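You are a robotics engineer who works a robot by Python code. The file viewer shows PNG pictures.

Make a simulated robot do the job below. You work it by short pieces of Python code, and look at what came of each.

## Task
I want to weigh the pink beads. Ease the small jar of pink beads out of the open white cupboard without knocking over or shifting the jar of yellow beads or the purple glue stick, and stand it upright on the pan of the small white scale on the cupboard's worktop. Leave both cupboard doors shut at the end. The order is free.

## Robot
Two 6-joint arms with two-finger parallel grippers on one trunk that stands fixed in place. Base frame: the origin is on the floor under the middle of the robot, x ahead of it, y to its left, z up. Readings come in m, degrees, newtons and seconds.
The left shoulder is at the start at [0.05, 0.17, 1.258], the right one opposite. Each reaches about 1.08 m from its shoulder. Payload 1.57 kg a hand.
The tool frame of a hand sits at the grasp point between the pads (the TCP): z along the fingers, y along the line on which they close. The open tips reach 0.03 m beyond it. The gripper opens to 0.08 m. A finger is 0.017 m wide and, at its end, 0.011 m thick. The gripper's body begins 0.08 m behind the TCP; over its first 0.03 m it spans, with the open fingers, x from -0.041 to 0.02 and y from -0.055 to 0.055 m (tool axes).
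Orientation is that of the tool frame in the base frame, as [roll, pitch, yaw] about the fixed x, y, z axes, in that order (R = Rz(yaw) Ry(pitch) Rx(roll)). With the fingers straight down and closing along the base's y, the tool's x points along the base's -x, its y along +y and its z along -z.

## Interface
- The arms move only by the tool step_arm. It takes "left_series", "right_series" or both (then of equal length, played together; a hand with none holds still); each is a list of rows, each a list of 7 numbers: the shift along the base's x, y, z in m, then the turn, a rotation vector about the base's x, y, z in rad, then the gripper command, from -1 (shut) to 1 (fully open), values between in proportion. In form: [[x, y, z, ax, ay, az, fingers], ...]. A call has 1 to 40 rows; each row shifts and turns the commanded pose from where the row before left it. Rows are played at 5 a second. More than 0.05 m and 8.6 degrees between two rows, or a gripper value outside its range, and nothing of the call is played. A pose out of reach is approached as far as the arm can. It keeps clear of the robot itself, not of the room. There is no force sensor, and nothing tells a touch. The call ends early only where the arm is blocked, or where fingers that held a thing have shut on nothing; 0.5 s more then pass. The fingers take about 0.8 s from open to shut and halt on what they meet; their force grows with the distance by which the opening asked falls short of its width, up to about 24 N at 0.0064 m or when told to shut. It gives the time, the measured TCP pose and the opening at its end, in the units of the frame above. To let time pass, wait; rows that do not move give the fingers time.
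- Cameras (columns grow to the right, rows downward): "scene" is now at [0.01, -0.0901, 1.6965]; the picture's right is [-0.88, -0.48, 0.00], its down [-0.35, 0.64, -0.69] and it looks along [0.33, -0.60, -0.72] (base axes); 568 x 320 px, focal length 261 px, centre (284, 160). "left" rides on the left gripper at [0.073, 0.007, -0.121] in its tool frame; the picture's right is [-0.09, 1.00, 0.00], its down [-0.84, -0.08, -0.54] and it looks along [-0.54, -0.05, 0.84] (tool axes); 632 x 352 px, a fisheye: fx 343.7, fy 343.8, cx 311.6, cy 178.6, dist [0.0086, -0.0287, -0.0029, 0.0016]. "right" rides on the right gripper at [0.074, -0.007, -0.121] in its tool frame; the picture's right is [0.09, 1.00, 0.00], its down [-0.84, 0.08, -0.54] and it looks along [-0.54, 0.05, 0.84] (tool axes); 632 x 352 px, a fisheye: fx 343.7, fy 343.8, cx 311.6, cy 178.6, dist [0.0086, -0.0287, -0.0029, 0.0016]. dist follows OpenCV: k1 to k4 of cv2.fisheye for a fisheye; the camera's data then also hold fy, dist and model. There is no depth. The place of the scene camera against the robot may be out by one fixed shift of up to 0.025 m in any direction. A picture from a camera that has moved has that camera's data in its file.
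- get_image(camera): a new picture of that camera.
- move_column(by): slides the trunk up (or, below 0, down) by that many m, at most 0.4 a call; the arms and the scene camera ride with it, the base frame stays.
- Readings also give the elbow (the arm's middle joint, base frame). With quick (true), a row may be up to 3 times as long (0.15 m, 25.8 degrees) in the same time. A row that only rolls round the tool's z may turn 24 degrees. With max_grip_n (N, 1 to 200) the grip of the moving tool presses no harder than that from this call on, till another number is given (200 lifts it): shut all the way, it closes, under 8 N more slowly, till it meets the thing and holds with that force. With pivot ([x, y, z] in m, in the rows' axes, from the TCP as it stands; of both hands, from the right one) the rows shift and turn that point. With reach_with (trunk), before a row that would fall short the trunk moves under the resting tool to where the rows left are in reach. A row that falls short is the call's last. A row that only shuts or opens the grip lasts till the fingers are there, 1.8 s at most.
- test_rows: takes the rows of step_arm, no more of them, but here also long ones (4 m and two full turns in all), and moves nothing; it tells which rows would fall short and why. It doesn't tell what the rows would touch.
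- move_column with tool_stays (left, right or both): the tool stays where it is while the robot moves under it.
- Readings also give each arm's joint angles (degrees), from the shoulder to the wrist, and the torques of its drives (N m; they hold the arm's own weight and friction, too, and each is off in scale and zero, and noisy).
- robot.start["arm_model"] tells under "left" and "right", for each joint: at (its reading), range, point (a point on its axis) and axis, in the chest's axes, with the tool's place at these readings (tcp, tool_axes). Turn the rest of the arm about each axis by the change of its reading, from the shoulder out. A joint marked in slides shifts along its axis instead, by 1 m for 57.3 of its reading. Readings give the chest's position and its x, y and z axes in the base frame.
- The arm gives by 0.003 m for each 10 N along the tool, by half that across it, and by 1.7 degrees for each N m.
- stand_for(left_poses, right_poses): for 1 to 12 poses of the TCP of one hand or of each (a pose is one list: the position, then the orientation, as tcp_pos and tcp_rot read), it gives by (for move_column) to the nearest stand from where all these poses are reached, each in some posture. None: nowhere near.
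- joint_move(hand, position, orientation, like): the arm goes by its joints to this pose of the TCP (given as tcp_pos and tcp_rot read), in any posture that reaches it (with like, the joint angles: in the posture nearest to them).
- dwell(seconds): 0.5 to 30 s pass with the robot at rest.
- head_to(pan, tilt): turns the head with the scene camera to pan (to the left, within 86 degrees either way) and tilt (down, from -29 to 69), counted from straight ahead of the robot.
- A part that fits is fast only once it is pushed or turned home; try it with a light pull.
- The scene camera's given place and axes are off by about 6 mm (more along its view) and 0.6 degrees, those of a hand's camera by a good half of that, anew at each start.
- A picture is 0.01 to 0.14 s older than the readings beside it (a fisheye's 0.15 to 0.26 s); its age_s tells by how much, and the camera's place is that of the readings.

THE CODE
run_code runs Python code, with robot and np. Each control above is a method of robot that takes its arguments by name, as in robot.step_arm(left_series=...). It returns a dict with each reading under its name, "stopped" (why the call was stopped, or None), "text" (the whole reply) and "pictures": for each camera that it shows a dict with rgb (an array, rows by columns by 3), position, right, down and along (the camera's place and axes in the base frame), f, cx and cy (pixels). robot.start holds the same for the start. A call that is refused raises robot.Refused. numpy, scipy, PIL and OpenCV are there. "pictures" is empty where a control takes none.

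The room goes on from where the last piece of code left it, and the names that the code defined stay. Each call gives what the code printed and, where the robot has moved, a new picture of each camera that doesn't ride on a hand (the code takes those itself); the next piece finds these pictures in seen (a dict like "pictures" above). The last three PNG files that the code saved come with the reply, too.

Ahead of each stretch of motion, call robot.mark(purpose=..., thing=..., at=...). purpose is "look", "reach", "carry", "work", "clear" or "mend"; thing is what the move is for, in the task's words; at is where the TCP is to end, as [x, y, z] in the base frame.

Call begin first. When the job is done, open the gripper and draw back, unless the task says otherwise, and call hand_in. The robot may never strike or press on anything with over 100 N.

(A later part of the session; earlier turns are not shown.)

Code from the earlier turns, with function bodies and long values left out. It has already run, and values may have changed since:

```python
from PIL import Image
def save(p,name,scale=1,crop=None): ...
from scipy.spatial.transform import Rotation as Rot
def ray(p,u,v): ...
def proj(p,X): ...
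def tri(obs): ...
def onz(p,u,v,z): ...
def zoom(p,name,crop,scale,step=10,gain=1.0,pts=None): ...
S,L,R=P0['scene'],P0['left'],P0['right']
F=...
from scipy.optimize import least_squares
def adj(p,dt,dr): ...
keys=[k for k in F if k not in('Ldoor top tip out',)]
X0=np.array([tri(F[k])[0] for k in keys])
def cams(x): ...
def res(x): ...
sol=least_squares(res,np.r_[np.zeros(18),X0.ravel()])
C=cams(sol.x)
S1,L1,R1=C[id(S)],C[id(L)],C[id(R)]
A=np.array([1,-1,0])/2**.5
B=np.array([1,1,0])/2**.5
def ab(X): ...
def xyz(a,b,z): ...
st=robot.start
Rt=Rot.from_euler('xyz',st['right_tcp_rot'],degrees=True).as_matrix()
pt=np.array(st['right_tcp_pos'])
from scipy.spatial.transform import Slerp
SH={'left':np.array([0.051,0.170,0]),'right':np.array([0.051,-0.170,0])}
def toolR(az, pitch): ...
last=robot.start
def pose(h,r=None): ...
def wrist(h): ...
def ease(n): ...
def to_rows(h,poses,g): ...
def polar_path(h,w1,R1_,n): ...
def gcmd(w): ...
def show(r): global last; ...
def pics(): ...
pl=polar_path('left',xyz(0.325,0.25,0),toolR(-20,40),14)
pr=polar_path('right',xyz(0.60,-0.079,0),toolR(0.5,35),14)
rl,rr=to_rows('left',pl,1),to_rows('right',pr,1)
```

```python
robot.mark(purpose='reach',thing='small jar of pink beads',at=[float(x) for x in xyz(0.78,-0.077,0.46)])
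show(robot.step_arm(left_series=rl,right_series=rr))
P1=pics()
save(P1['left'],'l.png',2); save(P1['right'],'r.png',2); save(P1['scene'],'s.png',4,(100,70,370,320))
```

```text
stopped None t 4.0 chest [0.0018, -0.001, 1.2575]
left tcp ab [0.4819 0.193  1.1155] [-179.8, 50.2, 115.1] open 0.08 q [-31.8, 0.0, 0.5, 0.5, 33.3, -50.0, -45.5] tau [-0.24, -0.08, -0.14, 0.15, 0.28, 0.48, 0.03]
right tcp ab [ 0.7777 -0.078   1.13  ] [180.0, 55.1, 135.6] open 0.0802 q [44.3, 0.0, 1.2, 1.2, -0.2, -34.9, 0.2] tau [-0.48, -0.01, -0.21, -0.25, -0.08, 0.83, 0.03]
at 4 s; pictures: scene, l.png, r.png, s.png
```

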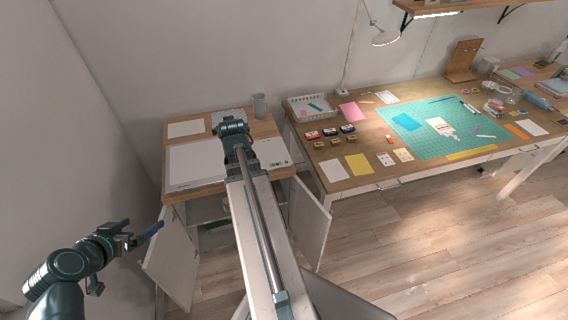

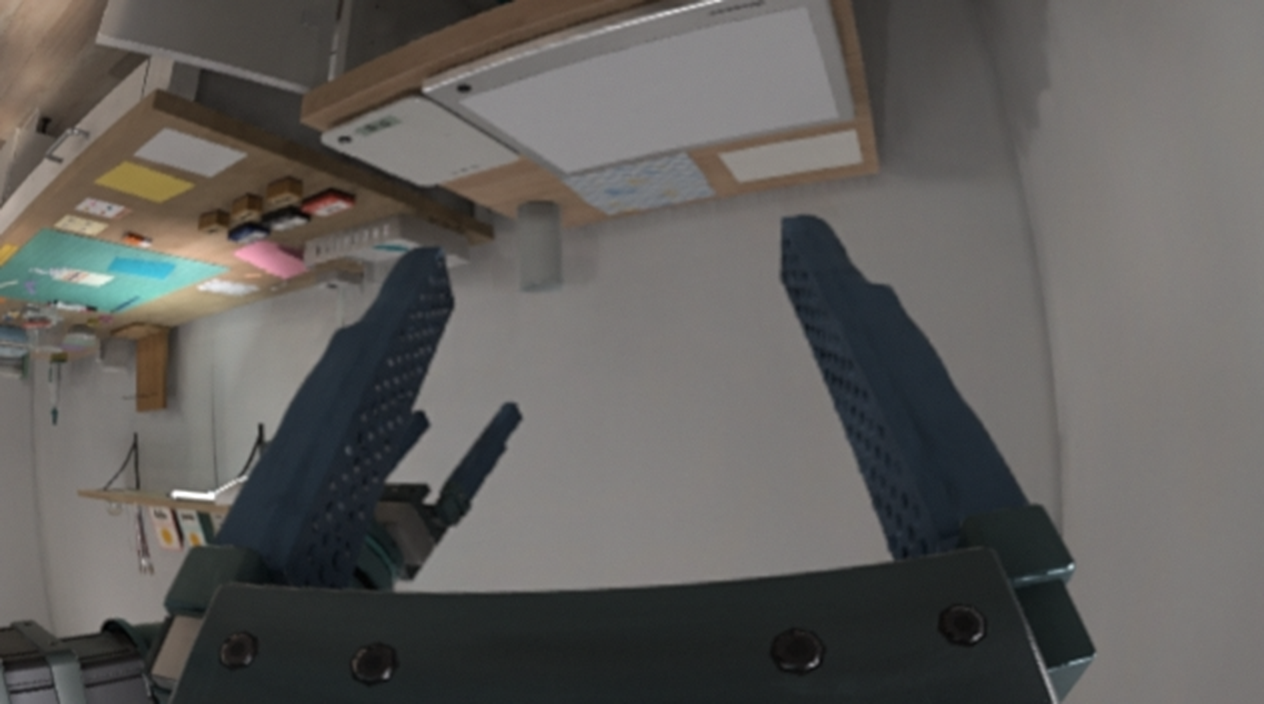

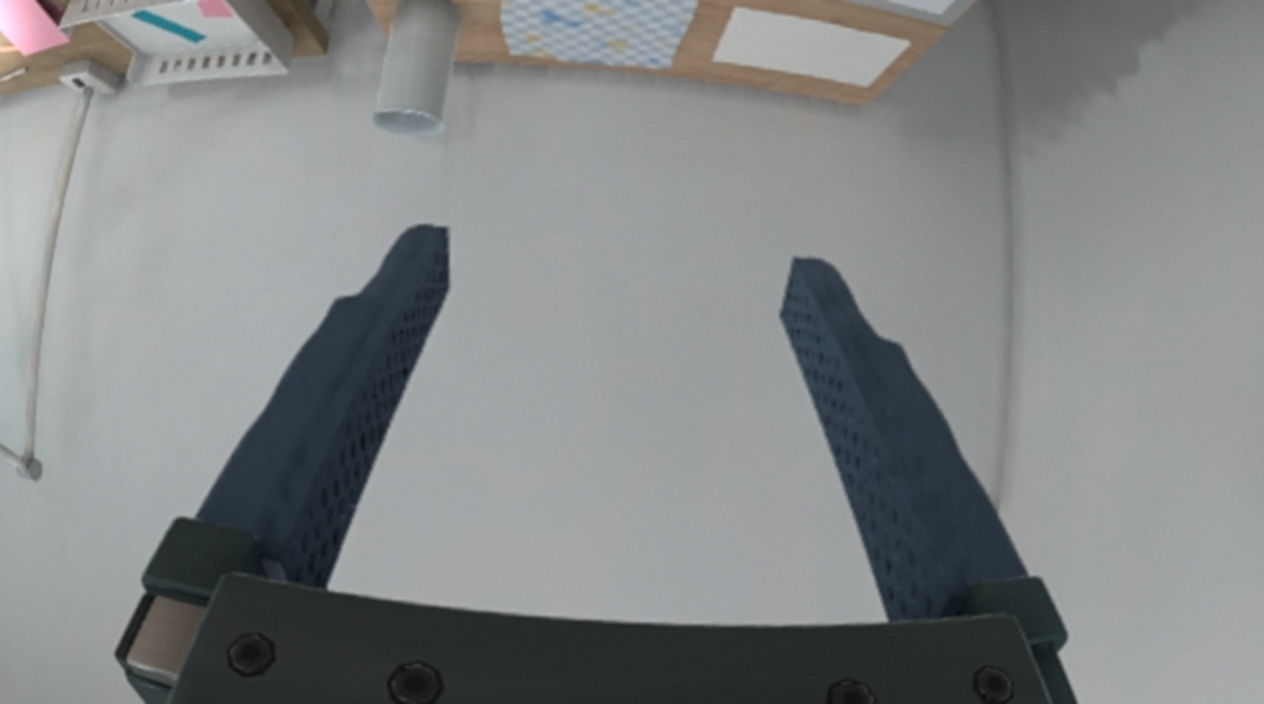

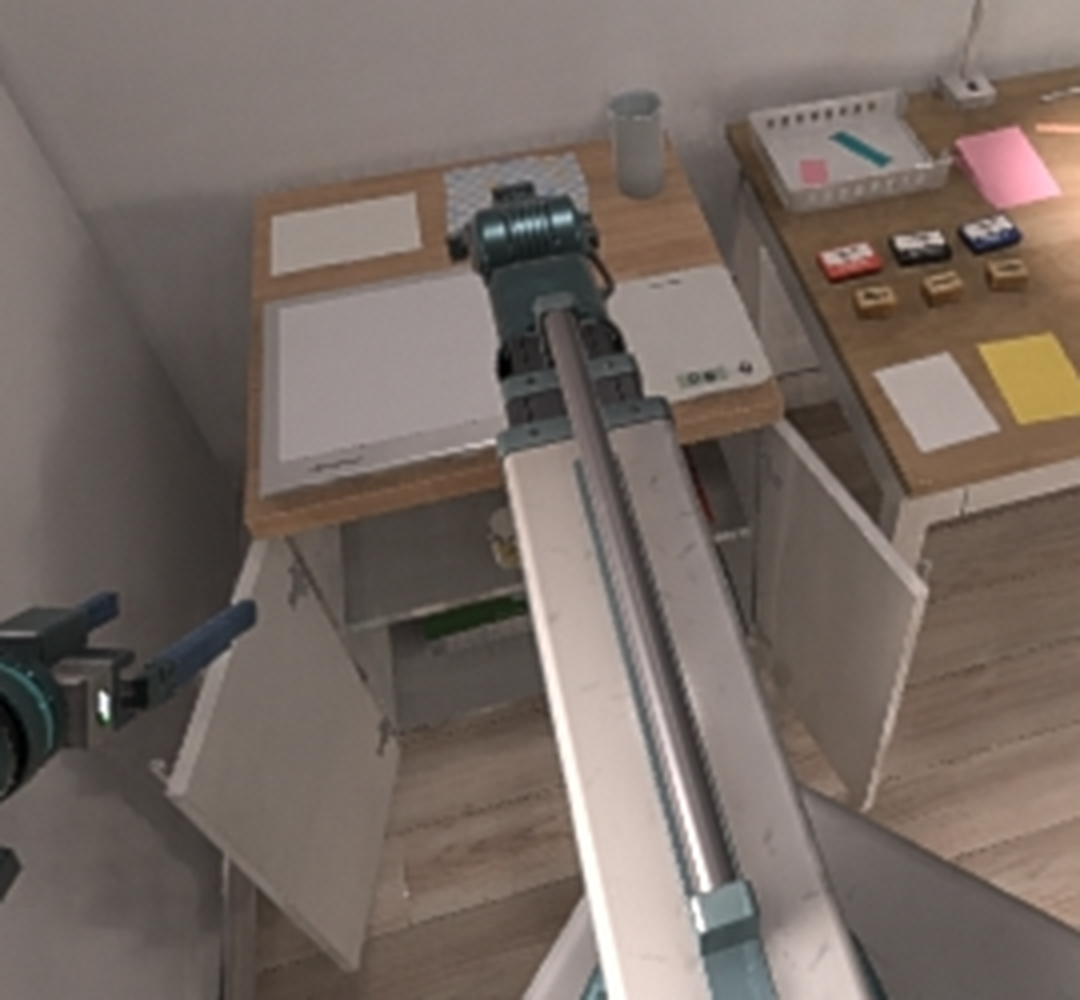

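```python
r=robot.move_column(by=-0.32); show(r)
P2=pics()
def up(p,name,scale=2,gain=1.0):
    a=np.clip(p['rgb'].astype(float)*gain,0,255).astype(np.uint8)
    im=Image.fromarray(a).rotate(180); im.resize((im.width*scale,im.height*scale),Image.LANCZOS).save(name)
up(P2['left'],'l.png',gain=1.3); up(P2['right'],'r.png')
```

```text
stopped None t 8.1 chest [0.0012, -0.0018, 0.9367]
left tcp ab [0.4808 0.1928 0.7959] [-179.9, 50.1, 115.2] open 0.08 q [-31.9, 0.0, 0.5, 0.5, 33.1, -50.0, -45.3] tau [-0.27, -0.09, -0.23, -0.18, 0.27, 0.34, 0.04]
right tcp ab [ 0.7784 -0.0782  0.8105] [-179.9, 54.9, 135.6] open 0.0802 q [44.3, 0.0, 1.2, 1.2, -0.2, -34.9, 0.2] tau [-0.17, 0.0, 0.08, -0.06, 0.0, 0.67, -0.03]
at 8 s; pictures: scene, l.png, r.png
```

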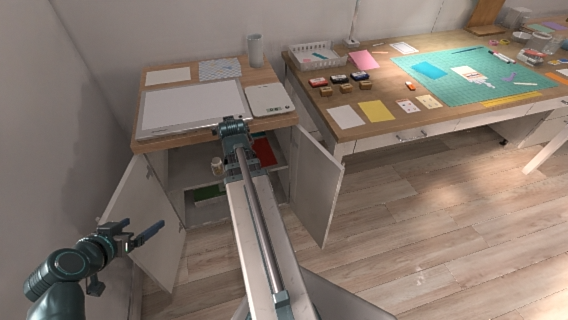

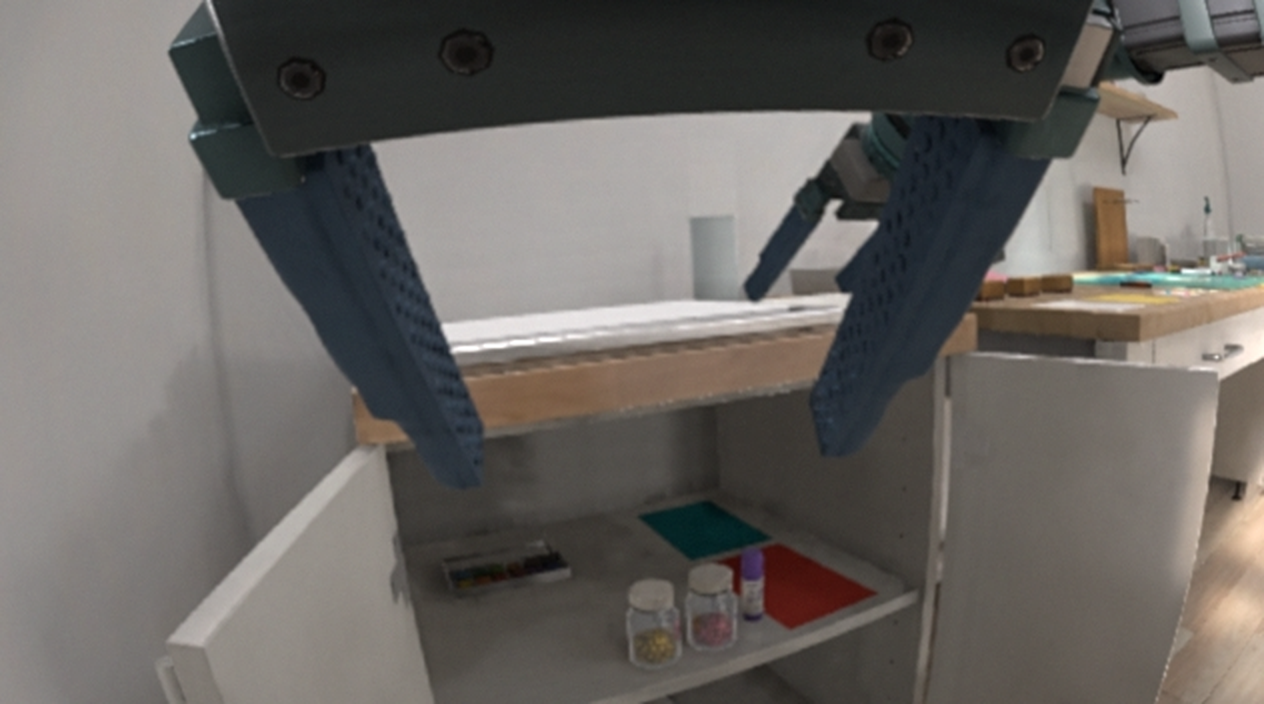

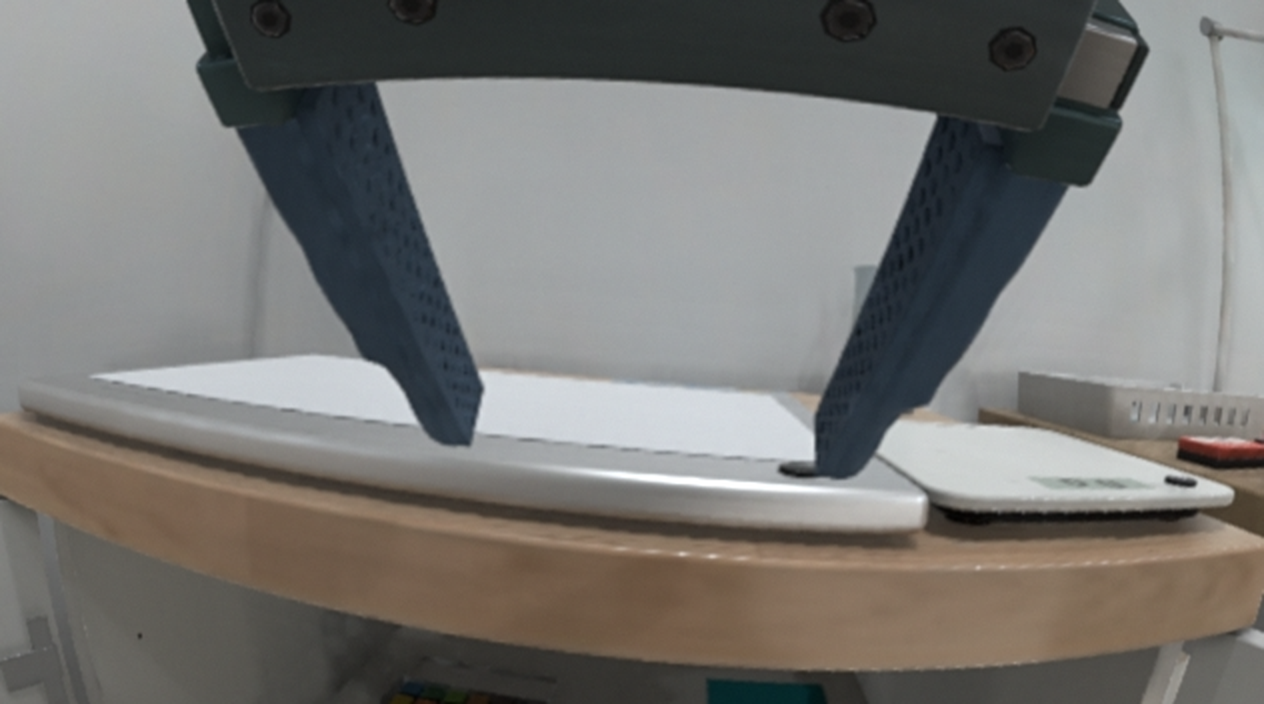

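```python
def flip(p):
    q=dict(p); H,W=p['rgb'].shape[:2]; q['rgb']=p['rgb'][::-1,::-1].copy(); q['right']=-p['right']; q['down']=-p['down']; q['cx']=W-1-p['cx']; q['cy']=H-1-p['cy']; return q
L2,R2=flip(P2['left']),flip(P2['right'])
zoom(L2,'l.png',(300,260,410,345),10,10,gain=2.0)
zoom(R2,'r.png',(420,190,632,330),6,10,gain=1.1)
zoom(P2['scene'],'s.png',(230,60,370,260),6,10,gain=1.2)
```

```text
at 8 s; pictures: l.png, r.png, s.png
```

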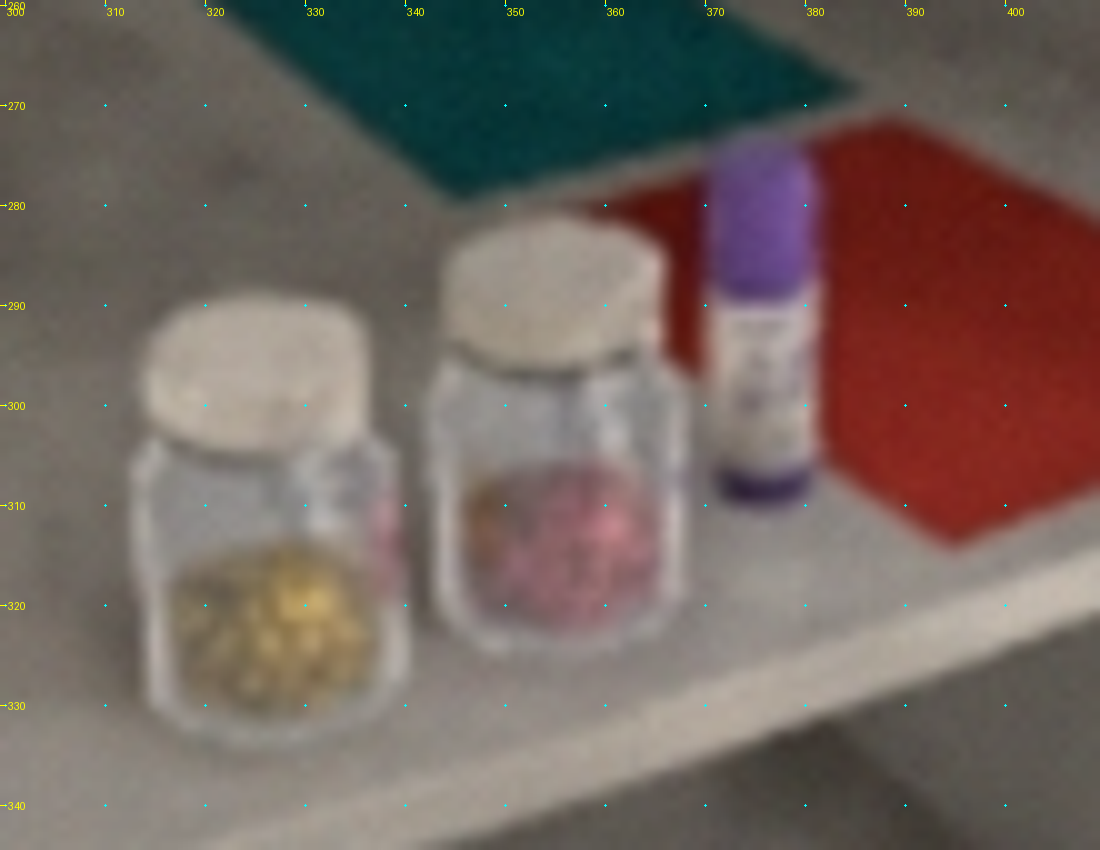

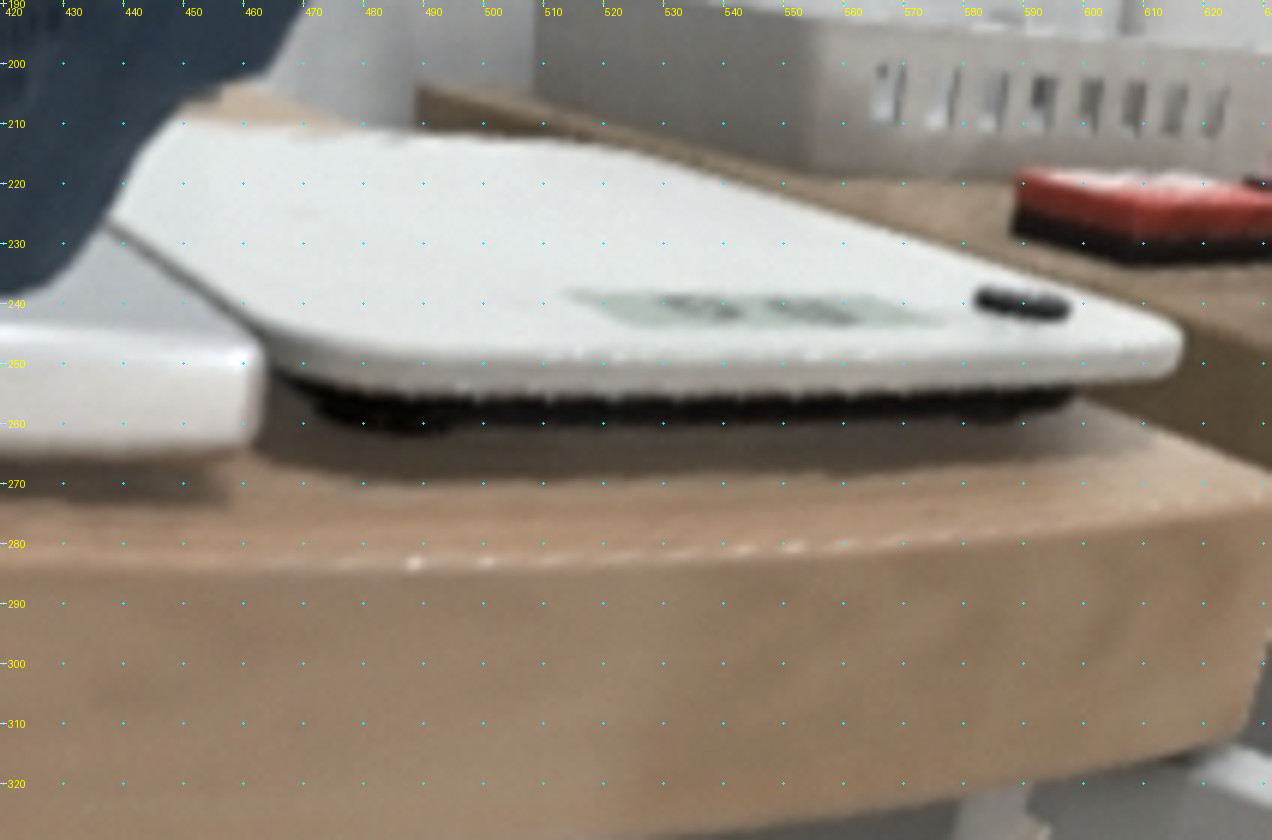

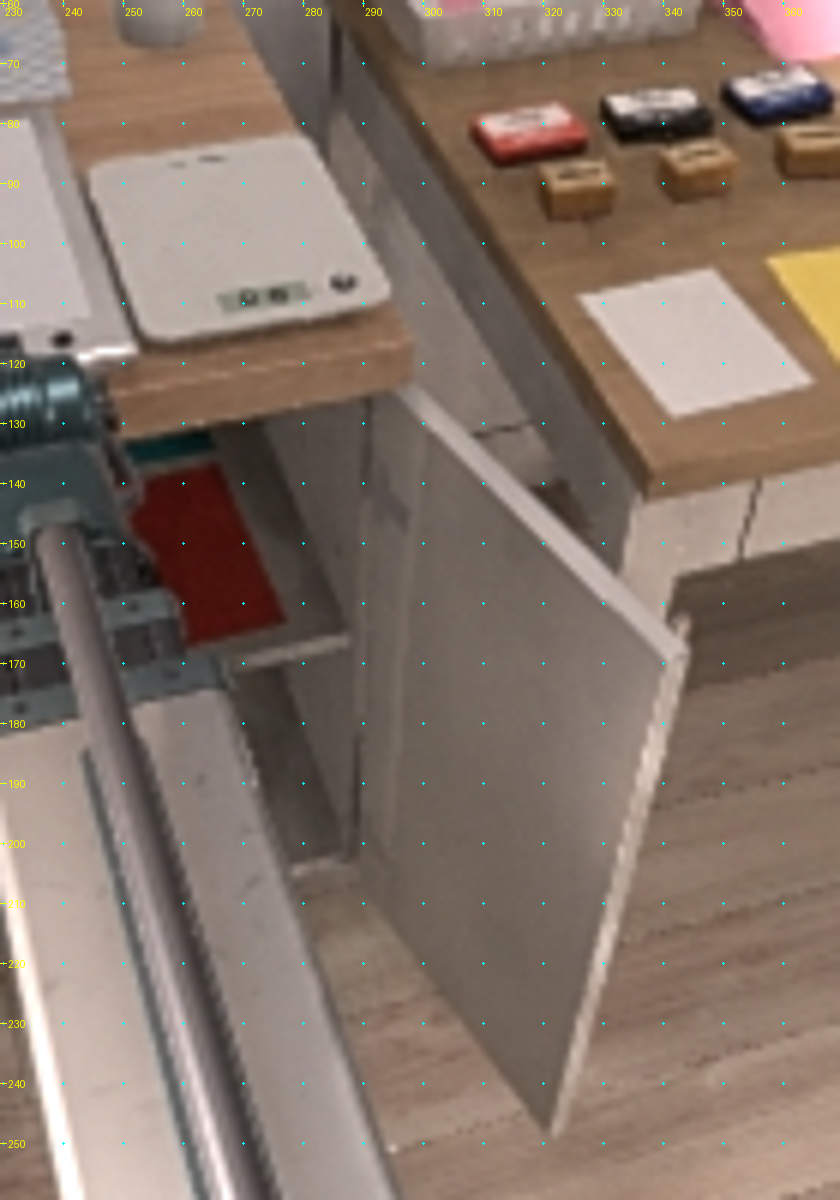

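```python
def T(obs):
    X,e=tri(obs); return ab(X),e
def ona(p,u,v,a):
    o,d=ray(p,u,v); return ab(o+d*(a-o@A)/(d@A))
print('disp',T([(R,102,62.5),(R2,578,243.5)]),T([(R,132.3,92.5),(R2,525,244)]),T([(R,124,104.3),(R2,512,237.5)]))
print('button',T([(R,86,56.3),(R2,589.7,239.5)]))
print('red corner',T([(R,219,79),(L2,395,314.5),(L,10,98)]))
print('pink lid',T([(L,8.5,131.5),(L2,355,286.3)]),ona(L2,355,286.3,0.955),ona(L2,355.7,318,0.955))
print('pink beads',T([(L,22,119.5),(R,235,112),(L2,355.7,314)]))
print('glue top',ona(L2,375.5,275,0.978))
print('dia',np.linalg.norm(L2['position']-xyz(.955,-.075,.43))*np.array([25.5,22.5])/343.7)
```

```text
disp (array([ 0.8861, -0.3033,  0.7647]), [[-0.0, 0.1], [0.1, 0.1]]) (array([ 0.8861, -0.2425,  0.7642]), [[0.0, 0.5], [0.7, 0.4]]) (array([ 0.9083, -0.2413,  0.765 ]), [[0.1, 0.5], [0.7, 0.4]])
button (array([ 0.8968, -0.3286,  0.7659]), [[-0.0, 0.2], [0.2, 0.2]])
red corner (array([ 0.9306, -0.1619,  0.3939]), [[-0.2, -2.2], [0.2, -3.0], [2.0, 0.4]])
pink lid (array([ 0.989 , -0.0943,  0.459 ]), [[0.9, 0.8], [1.9, -0.7]]) [ 0.955  -0.0716  0.4777] [ 0.955  -0.0704  0.3958]
pink beads (array([ 0.9566, -0.0763,  0.4089]), [[1.6, 0.8], [-0.0, -0.7], [1.8, -1.9]])
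glue top [ 0.978  -0.1385  0.4786]
dia [0.05827124 0.0514158 ]
at 8 s; pictures: none, as the robot has not moved
```

```python
r=robot.move_column(by=-0.362); show(r)
P3=pics(); L3,R3=flip(P3['left']),flip(P3['right'])
up(P3['left'],'l.png',gain=1.3); up(P3['right'],'r.png')
```

```text
stopped None t 12.7 chest [0.001, -0.0001, 0.5749]
left tcp ab [0.4816 0.1925 0.433 ] [-179.8, 50.1, 115.3] open 0.08 q [-31.9, 0.0, 0.5, 0.5, 33.2, -49.9, -45.4] tau [0.39, -0.08, 0.1, 0.21, 0.38, 0.35, -0.02]
right tcp ab [ 0.7784 -0.0783  0.448 ] [-179.9, 54.9, 135.6] open 0.0802 q [44.3, 0.0, 1.2, 1.2, -0.2, -34.9, 0.1] tau [0.17, 0.0, -0.4, -0.04, 0.0, 0.82, -0.01]
at 13 s; pictures: scene, l.png, r.png
```

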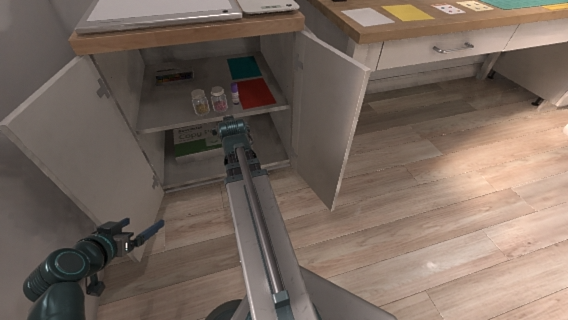

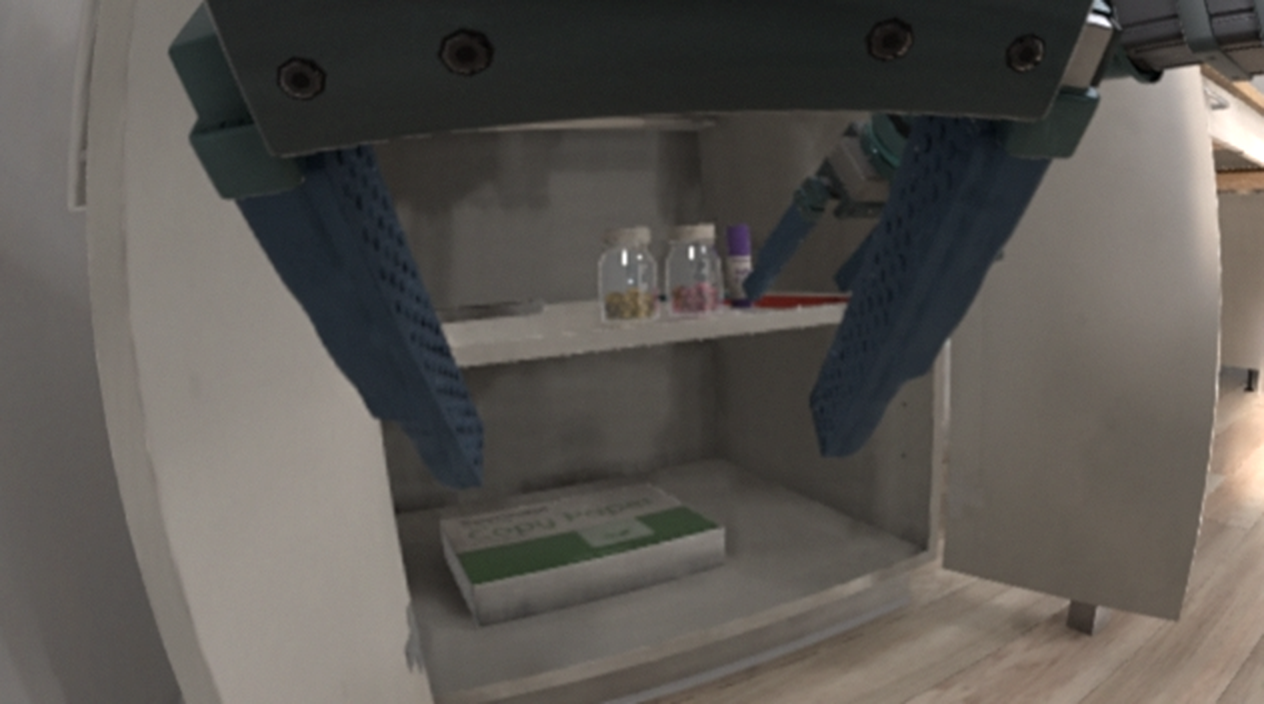

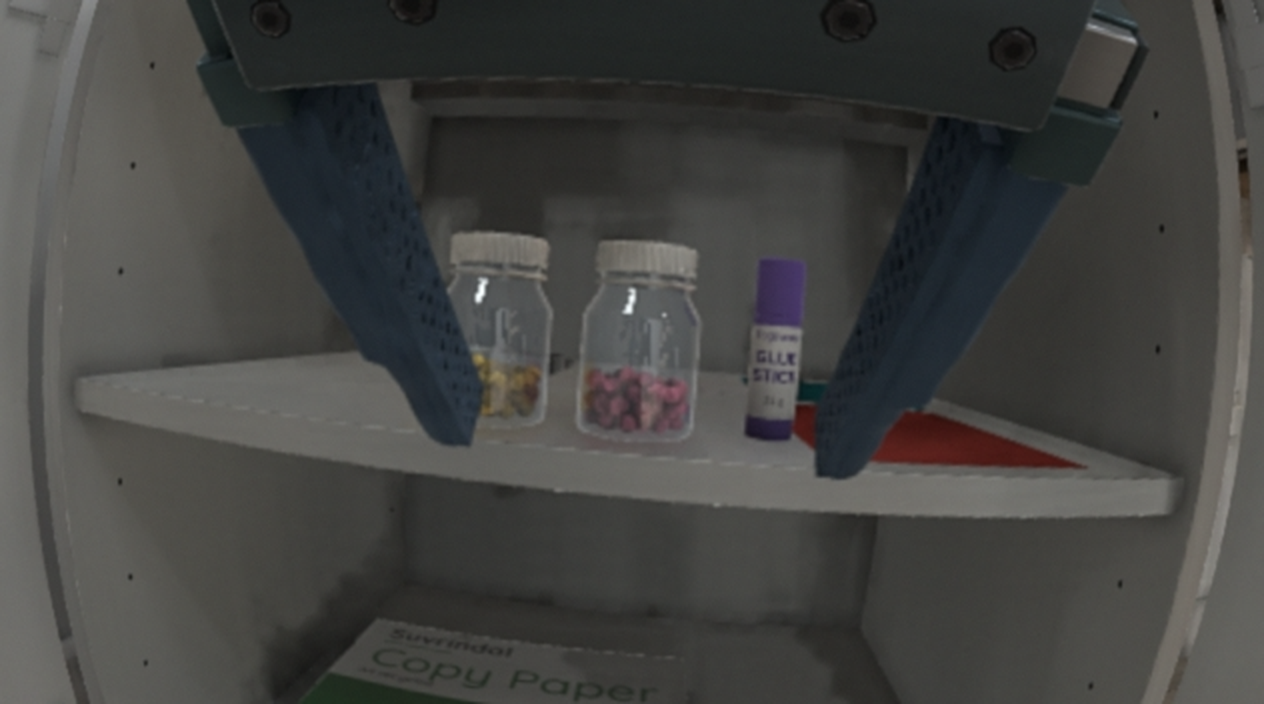

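```python
zoom(R3,'r.png',(210,105,430,245),6,10,gain=1.7)
zoom(L3,'l.png',(290,100,400,175),10,10,gain=1.8)
zoom(P3['scene'],'s.png',(180,70,260,130),12,10,gain=1.5)
```

```text
at 13 s; pictures: r.png, l.png, s.png
```

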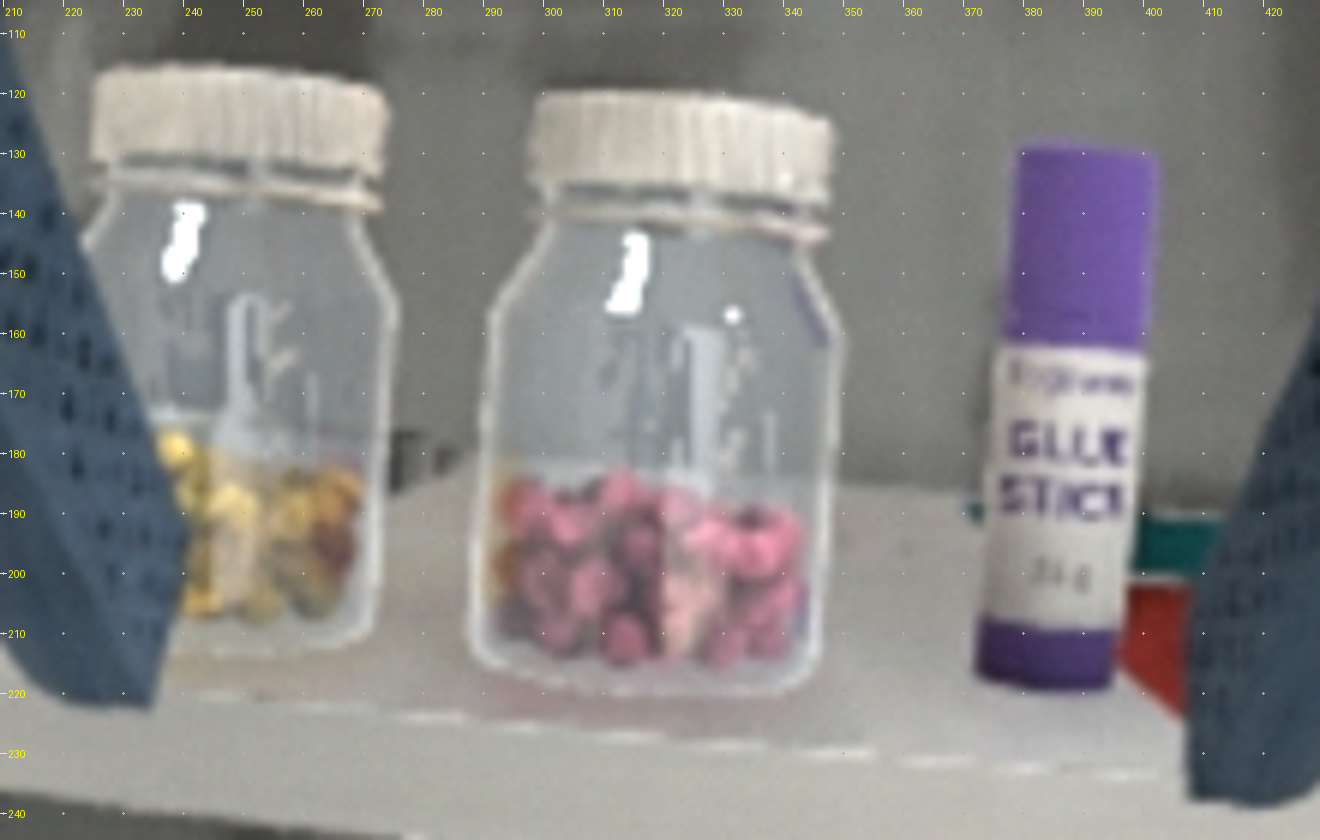

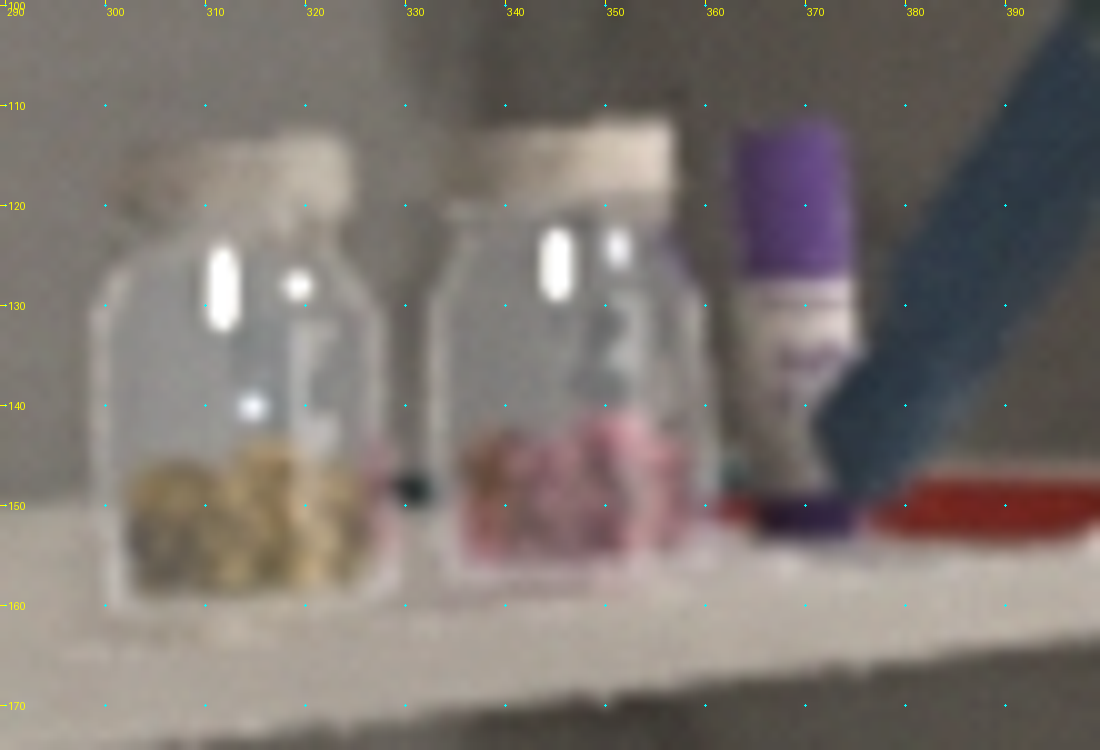

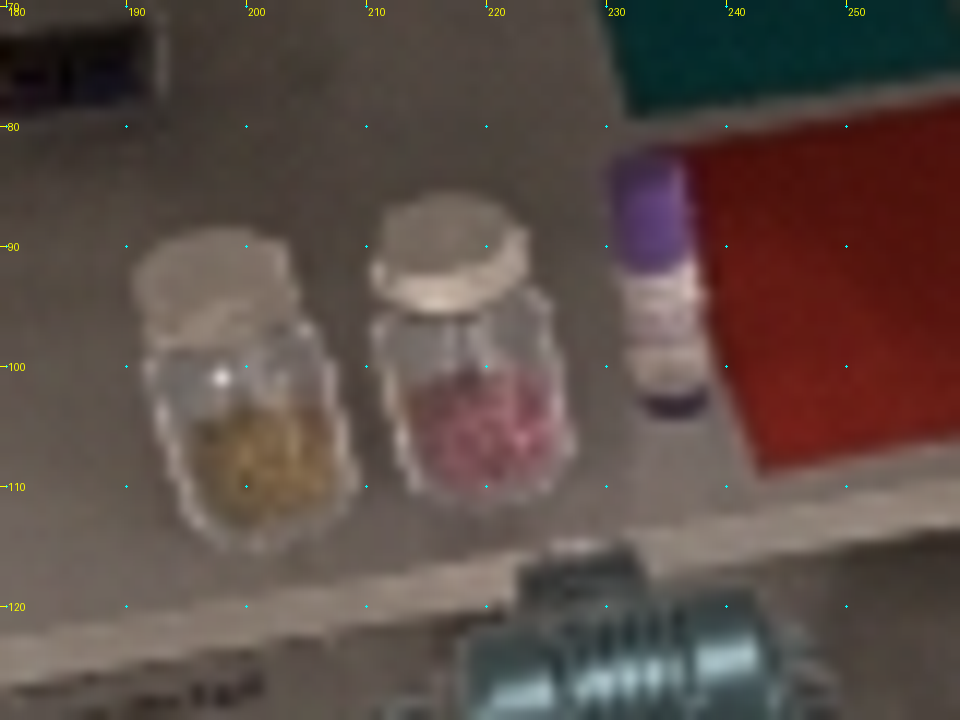

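```python
print('pink',T([(R3,319,180),(L3,346.6,140)]), 'yellow',T([(R3,249.3,123.5),(L3,312.7,117)]),'glue',T([(R3,388,162),(L3,369,127)]))
print('pink R0+R3',T([(R3,317.5,200),(R,235,112)]),'glue',T([(R3,383.8,214),(R,210,97.5)]), 'red',T([(R3,543,233.5),(R,177,38.5)]))
for nm,u,v in [('pL',289,180),('pR',348.7,183),('yR',274,180),('lidL',298.3,127),('lidR',348.5,130),('ylidR',274.3,126),('ylidL',224.7,123),('shoulder',290.7,157),('neck',300,143),('lid bot',298,134.5),('lid top',299,120.5),('bottom',289,214.5)]:
    print(nm,ona(R3,u,v,0.955))
print('front bottom',ona(R3,316,220.3,0.931))
print('glue',ona(R3,374,180,0.978),ona(R3,399,183,0.978))
print('shelf edge',ona(R3,316,227,0.911))
p,Rr=pose('right')
for s in(1,-1):
    for x,z in[(0.0085,0.03),(-0.0085,0.03),(0.0085,-0.06),(-0.0085,-0.06)]:
        print(s,x,z,proj(R3,p+Rr.apply([x,s*0.04,z])).round(1),proj(L3,p+Rr.apply([x,s*0.045,z])).round(1))
zoom(R3,'r.png',(90,20,570,260),3,20,gain=1.7)
```

```text
pink (array([ 0.9535, -0.0675,  0.4328]), [[-0.2, 3.8], [-0.2, -1.8]]) yellow (array([0.95  , 0.0019, 0.4809]), [[-0.5, 3.3], [0.0, -1.6]]) glue (array([ 0.9705, -0.1319,  0.4551]), [[-0.4, 3.1], [-0.0, -1.4]])
pink R0+R3 (array([ 0.9545, -0.0718,  0.417 ]), [[4.5, 1.0], [1.3, 1.3]]) glue (array([ 0.9798, -0.1375,  0.4051]), [[3.6, 0.9], [0.8, 1.3]]) red (array([ 0.9359, -0.2963,  0.4009]), [[0.9, 0.3], [0.0, 0.4]])
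pL [ 0.955  -0.0394  0.4339]
pR [ 0.955  -0.0951  0.4357]
yR [ 0.955  -0.0252  0.4328]
lidL [ 0.955  -0.0443  0.4839]
lidR [ 0.955  -0.0911  0.4845]
ylidR [ 0.955  -0.0215  0.4834]
ylidL [0.955  0.0281 0.4837]
shoulder [ 0.955  -0.0394  0.4555]
neck [ 0.955  -0.0471  0.4691]
lid bot [ 0.955  -0.0446  0.4769]
lid top [ 0.955  -0.0445  0.49  ]
bottom [ 0.955  -0.0417  0.4014]
front bottom [ 0.931  -0.069   0.4026]
glue [ 0.978  -0.1206  0.4392] [ 0.978  -0.146   0.4382]
shelf edge [ 0.911  -0.0706  0.4007]
1 0.0085 0.03 [237.  218.5] [374.3 145.6]
1 -0.0085 0.03 [243.9 188.7] [370.4 136.5]
1 0.0085 -0.06 [176.   78.1] [401.5 108.2]
1 -0.0085 -0.06 [195.7  42.4] [396.5  98.5]
-1 0.0085 0.03 [401.7 232.5] [419.2 141.6]
-1 -0.0085 0.03 [401.  201.5] [415.  133.3]
-1 0.0085 -0.06 [467.3  96.5] [448.6 107.7]
-1 -0.0085 -0.06 [456.2  57.5] [443.4  99. ]
at 13 s; pictures: r.png
```

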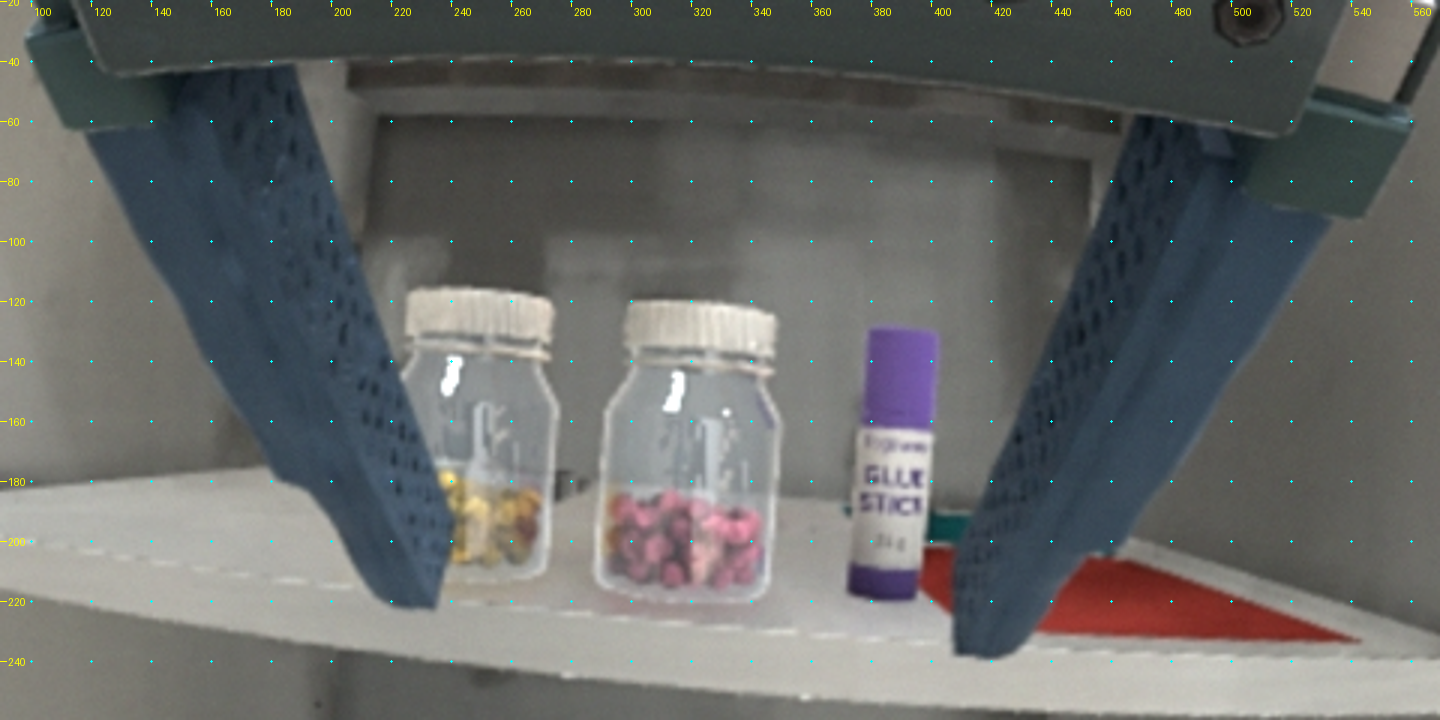

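```python
Rg=toolR(1.25,23.5)
tgt=xyz(0.885,-0.0682,0.486)
w1=tgt-0.22*Rg.apply([0,0,1])
pr=polar_path('right',w1,Rg,8); print(ab(pr[-1][0]))
robot.mark(purpose='reach',thing='small jar of pink beads',at=[float(x) for x in xyz(0.947,-0.067,0.486)])
show(robot.step_arm(right_series=to_rows('right',pr,gcmd(0.055))))
P4=pics(); L4,R4=flip(P4['left']),flip(P4['right'])
zoom(R4,'r.png',(130,100,500,352),4,20,gain=1.5)
zoom(L4,'l.png',(290,70,430,175),8,10,gain=1.8)
zoom(P4['scene'],'s.png',(180,70,260,130),12,10,gain=1.5)
```

```text
[ 0.885  -0.0682  0.4868]
stopped None t 15.2 chest [0.001, -0.0001, 0.5749]
left tcp ab [0.4817 0.1926 0.433 ] [-179.8, 50.1, 115.3] open 0.08 q [-31.9, 0.0, 0.5, 0.5, 33.2, -49.9, -45.4] tau [0.0, -0.08, -0.25, -0.02, 0.35, 0.4, 0.0]
right tcp ab [ 0.8861 -0.068   0.4867] [-179.9, 66.7, 136.2] open 0.0551 q [43.5, 0.0, 3.7, 3.7, -1.1, -23.3, 1.1] tau [0.22, -0.01, -0.5, 0.06, 0.02, 0.89, -0.04]
at 15 s; pictures: scene, r.png, l.png, s.png
```

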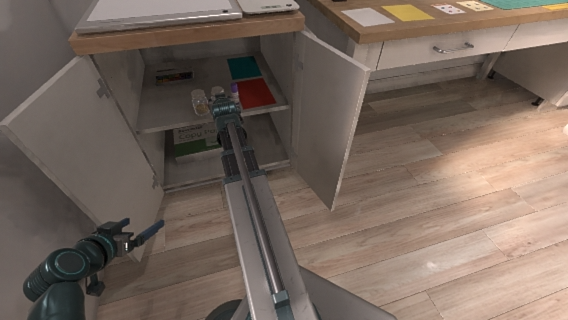

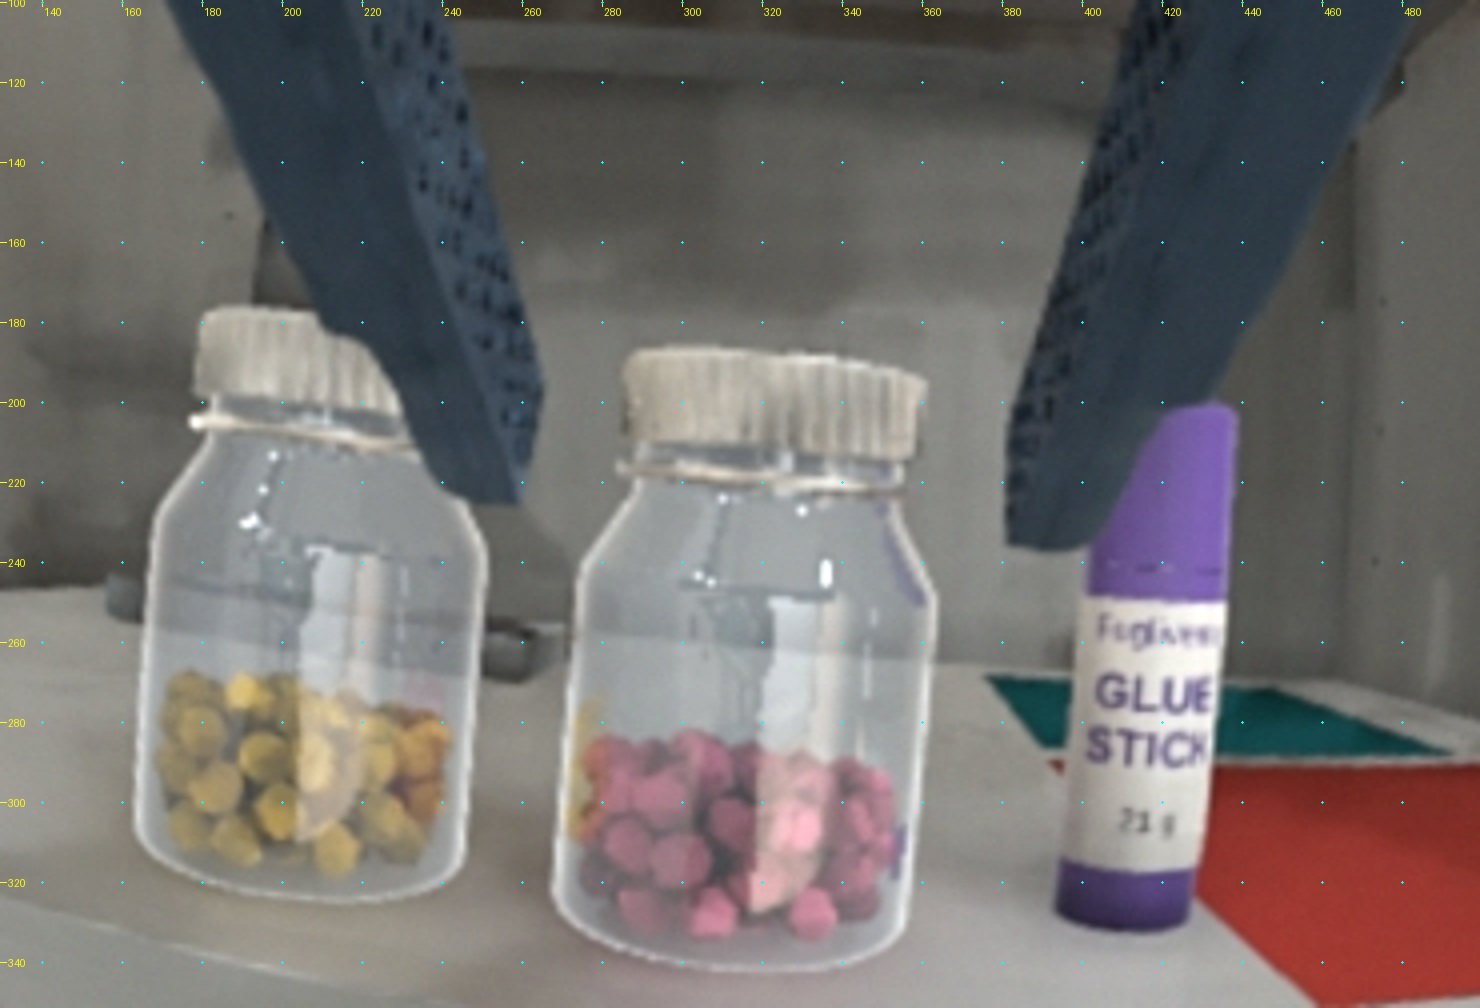

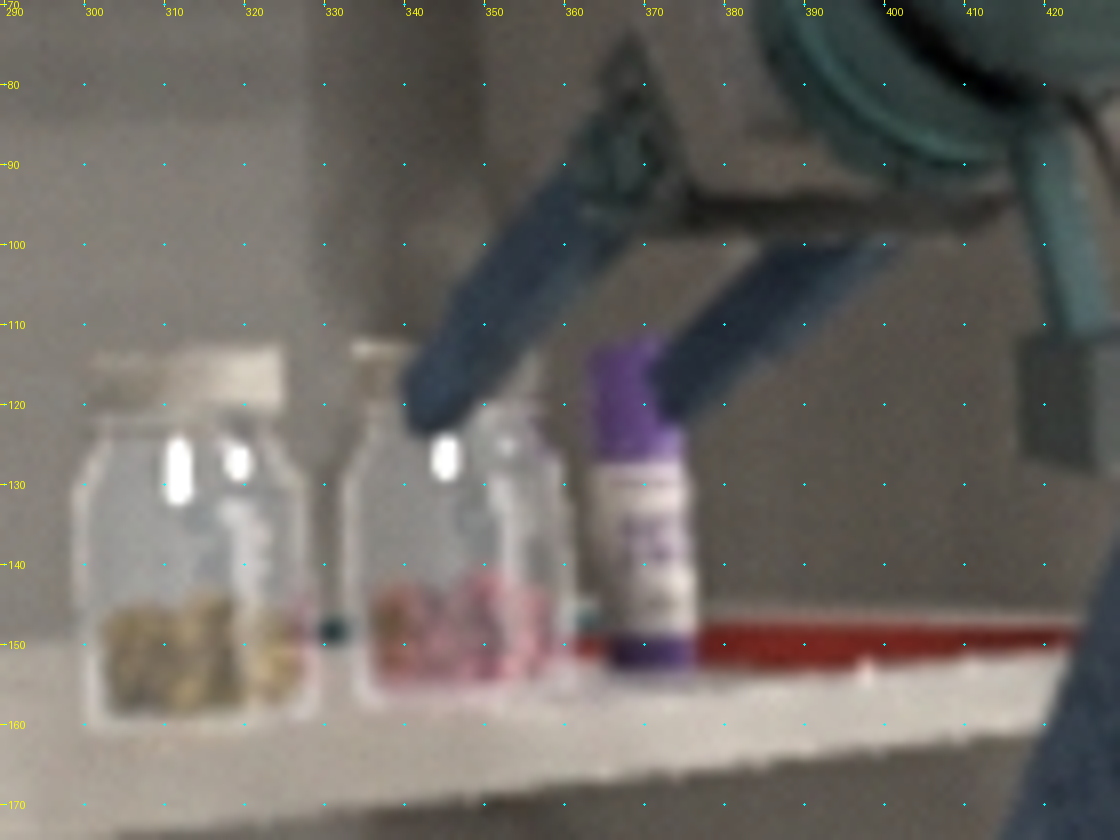

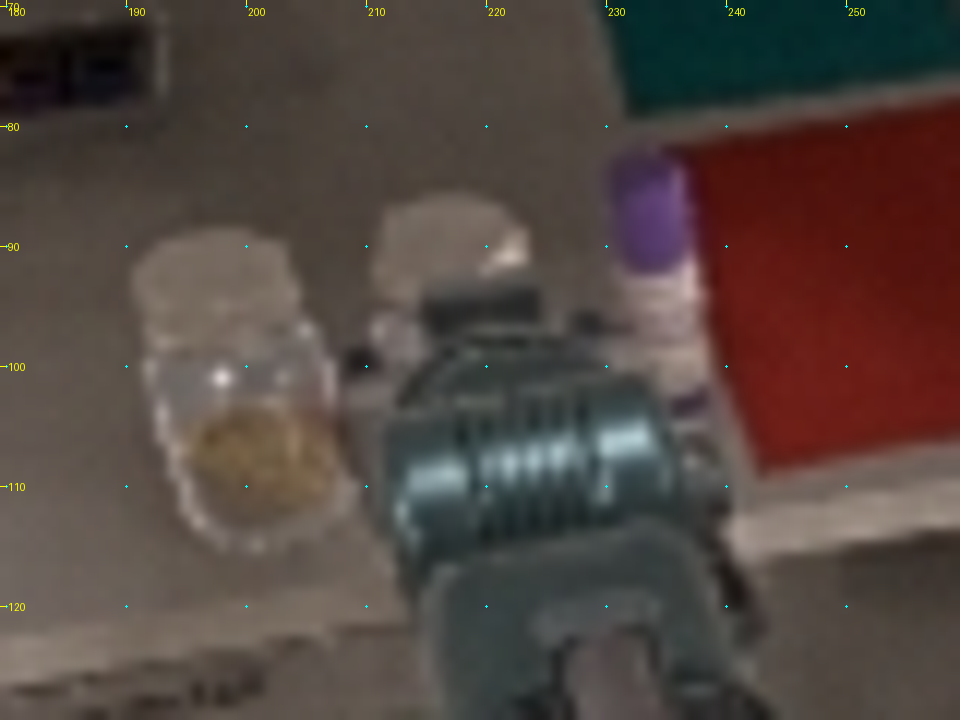

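```python
def ang(p,a,b): return np.arccos(ray(p,*a)[1]@ray(p,*b)[1]/np.linalg.norm(ray(p,*a)[1])/np.linalg.norm(ray(p,*b)[1]))
def fitcyl(obs):
    def f(x):
        r=[]
        for p,u,v in obs:
            o,d=ray(p,u,v); o=ab(o)[:2]; d=np.array([d@A,d@B]); d/=np.linalg.norm(d); e=x[:2]-o
            r.append(abs(d[0]*e[1]-d[1]*e[0])-x[2])
        return r
    s=least_squares(f,[0.955,-0.067,0.025]); return s.x.round(4),s.fun.round(4)
print(fitcyl([(R3,289,180),(R3,348.7,183),(R4,270.3,280),(R4,361.3,280)]))
print(fitcyl([(R3,289,180),(R3,348.7,183),(R4,270.3,280),(R4,361.3,280),(L3,332.3,140),(L3,361,140)]))
for nm,u,v in [('lidL',285,200),('lidR',360.5,204),('top',286,188),('bot',285,209),('yR',248.7,280),('pL',270.3,280),('ylidL',178,188)]:
    print(nm,ona(R4,u,v,0.953))
for nm,u,v in [('Lin',259.3,225.5),('Rin',381,235.5),('Lin up',265.5,196),('Rin up',381,207),('Lout',235,213),('Rout',408,226)]:
    print(nm,ona(R4,u,v,0.912))
print('bottom front',ona(R4,312,342,0.929))
```

```text
(array([ 0.9613, -0.0667,  0.0283]), array([-0.0004,  0.0003,  0.0004, -0.0003]))
(array([ 0.9525, -0.0672,  0.0276]), array([-0.0005,  0.0002,  0.    , -0.0009,  0.0005,  0.0007]))
lidL [ 0.953  -0.0438  0.4828]
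lidR [ 0.953  -0.0899  0.4841]
top [ 0.953  -0.0437  0.4903]
bot [ 0.953  -0.0443  0.4773]
yR [ 0.953  -0.0254  0.4311]
pL [ 0.953  -0.039   0.4328]
ylidL [0.953  0.0294 0.484 ]
Lin [ 0.912  -0.0388  0.466 ]
Rin [ 0.912  -0.0986  0.4661]
Lin up [ 0.912  -0.0404  0.4809]
Rin up [ 0.912  -0.0976  0.48  ]
Lout [ 0.912  -0.0256  0.4709]
Rout [ 0.912  -0.1117  0.4715]
bottom front [ 0.929  -0.0689  0.4041]
at 15 s; pictures: none, as the robot has not moved
```

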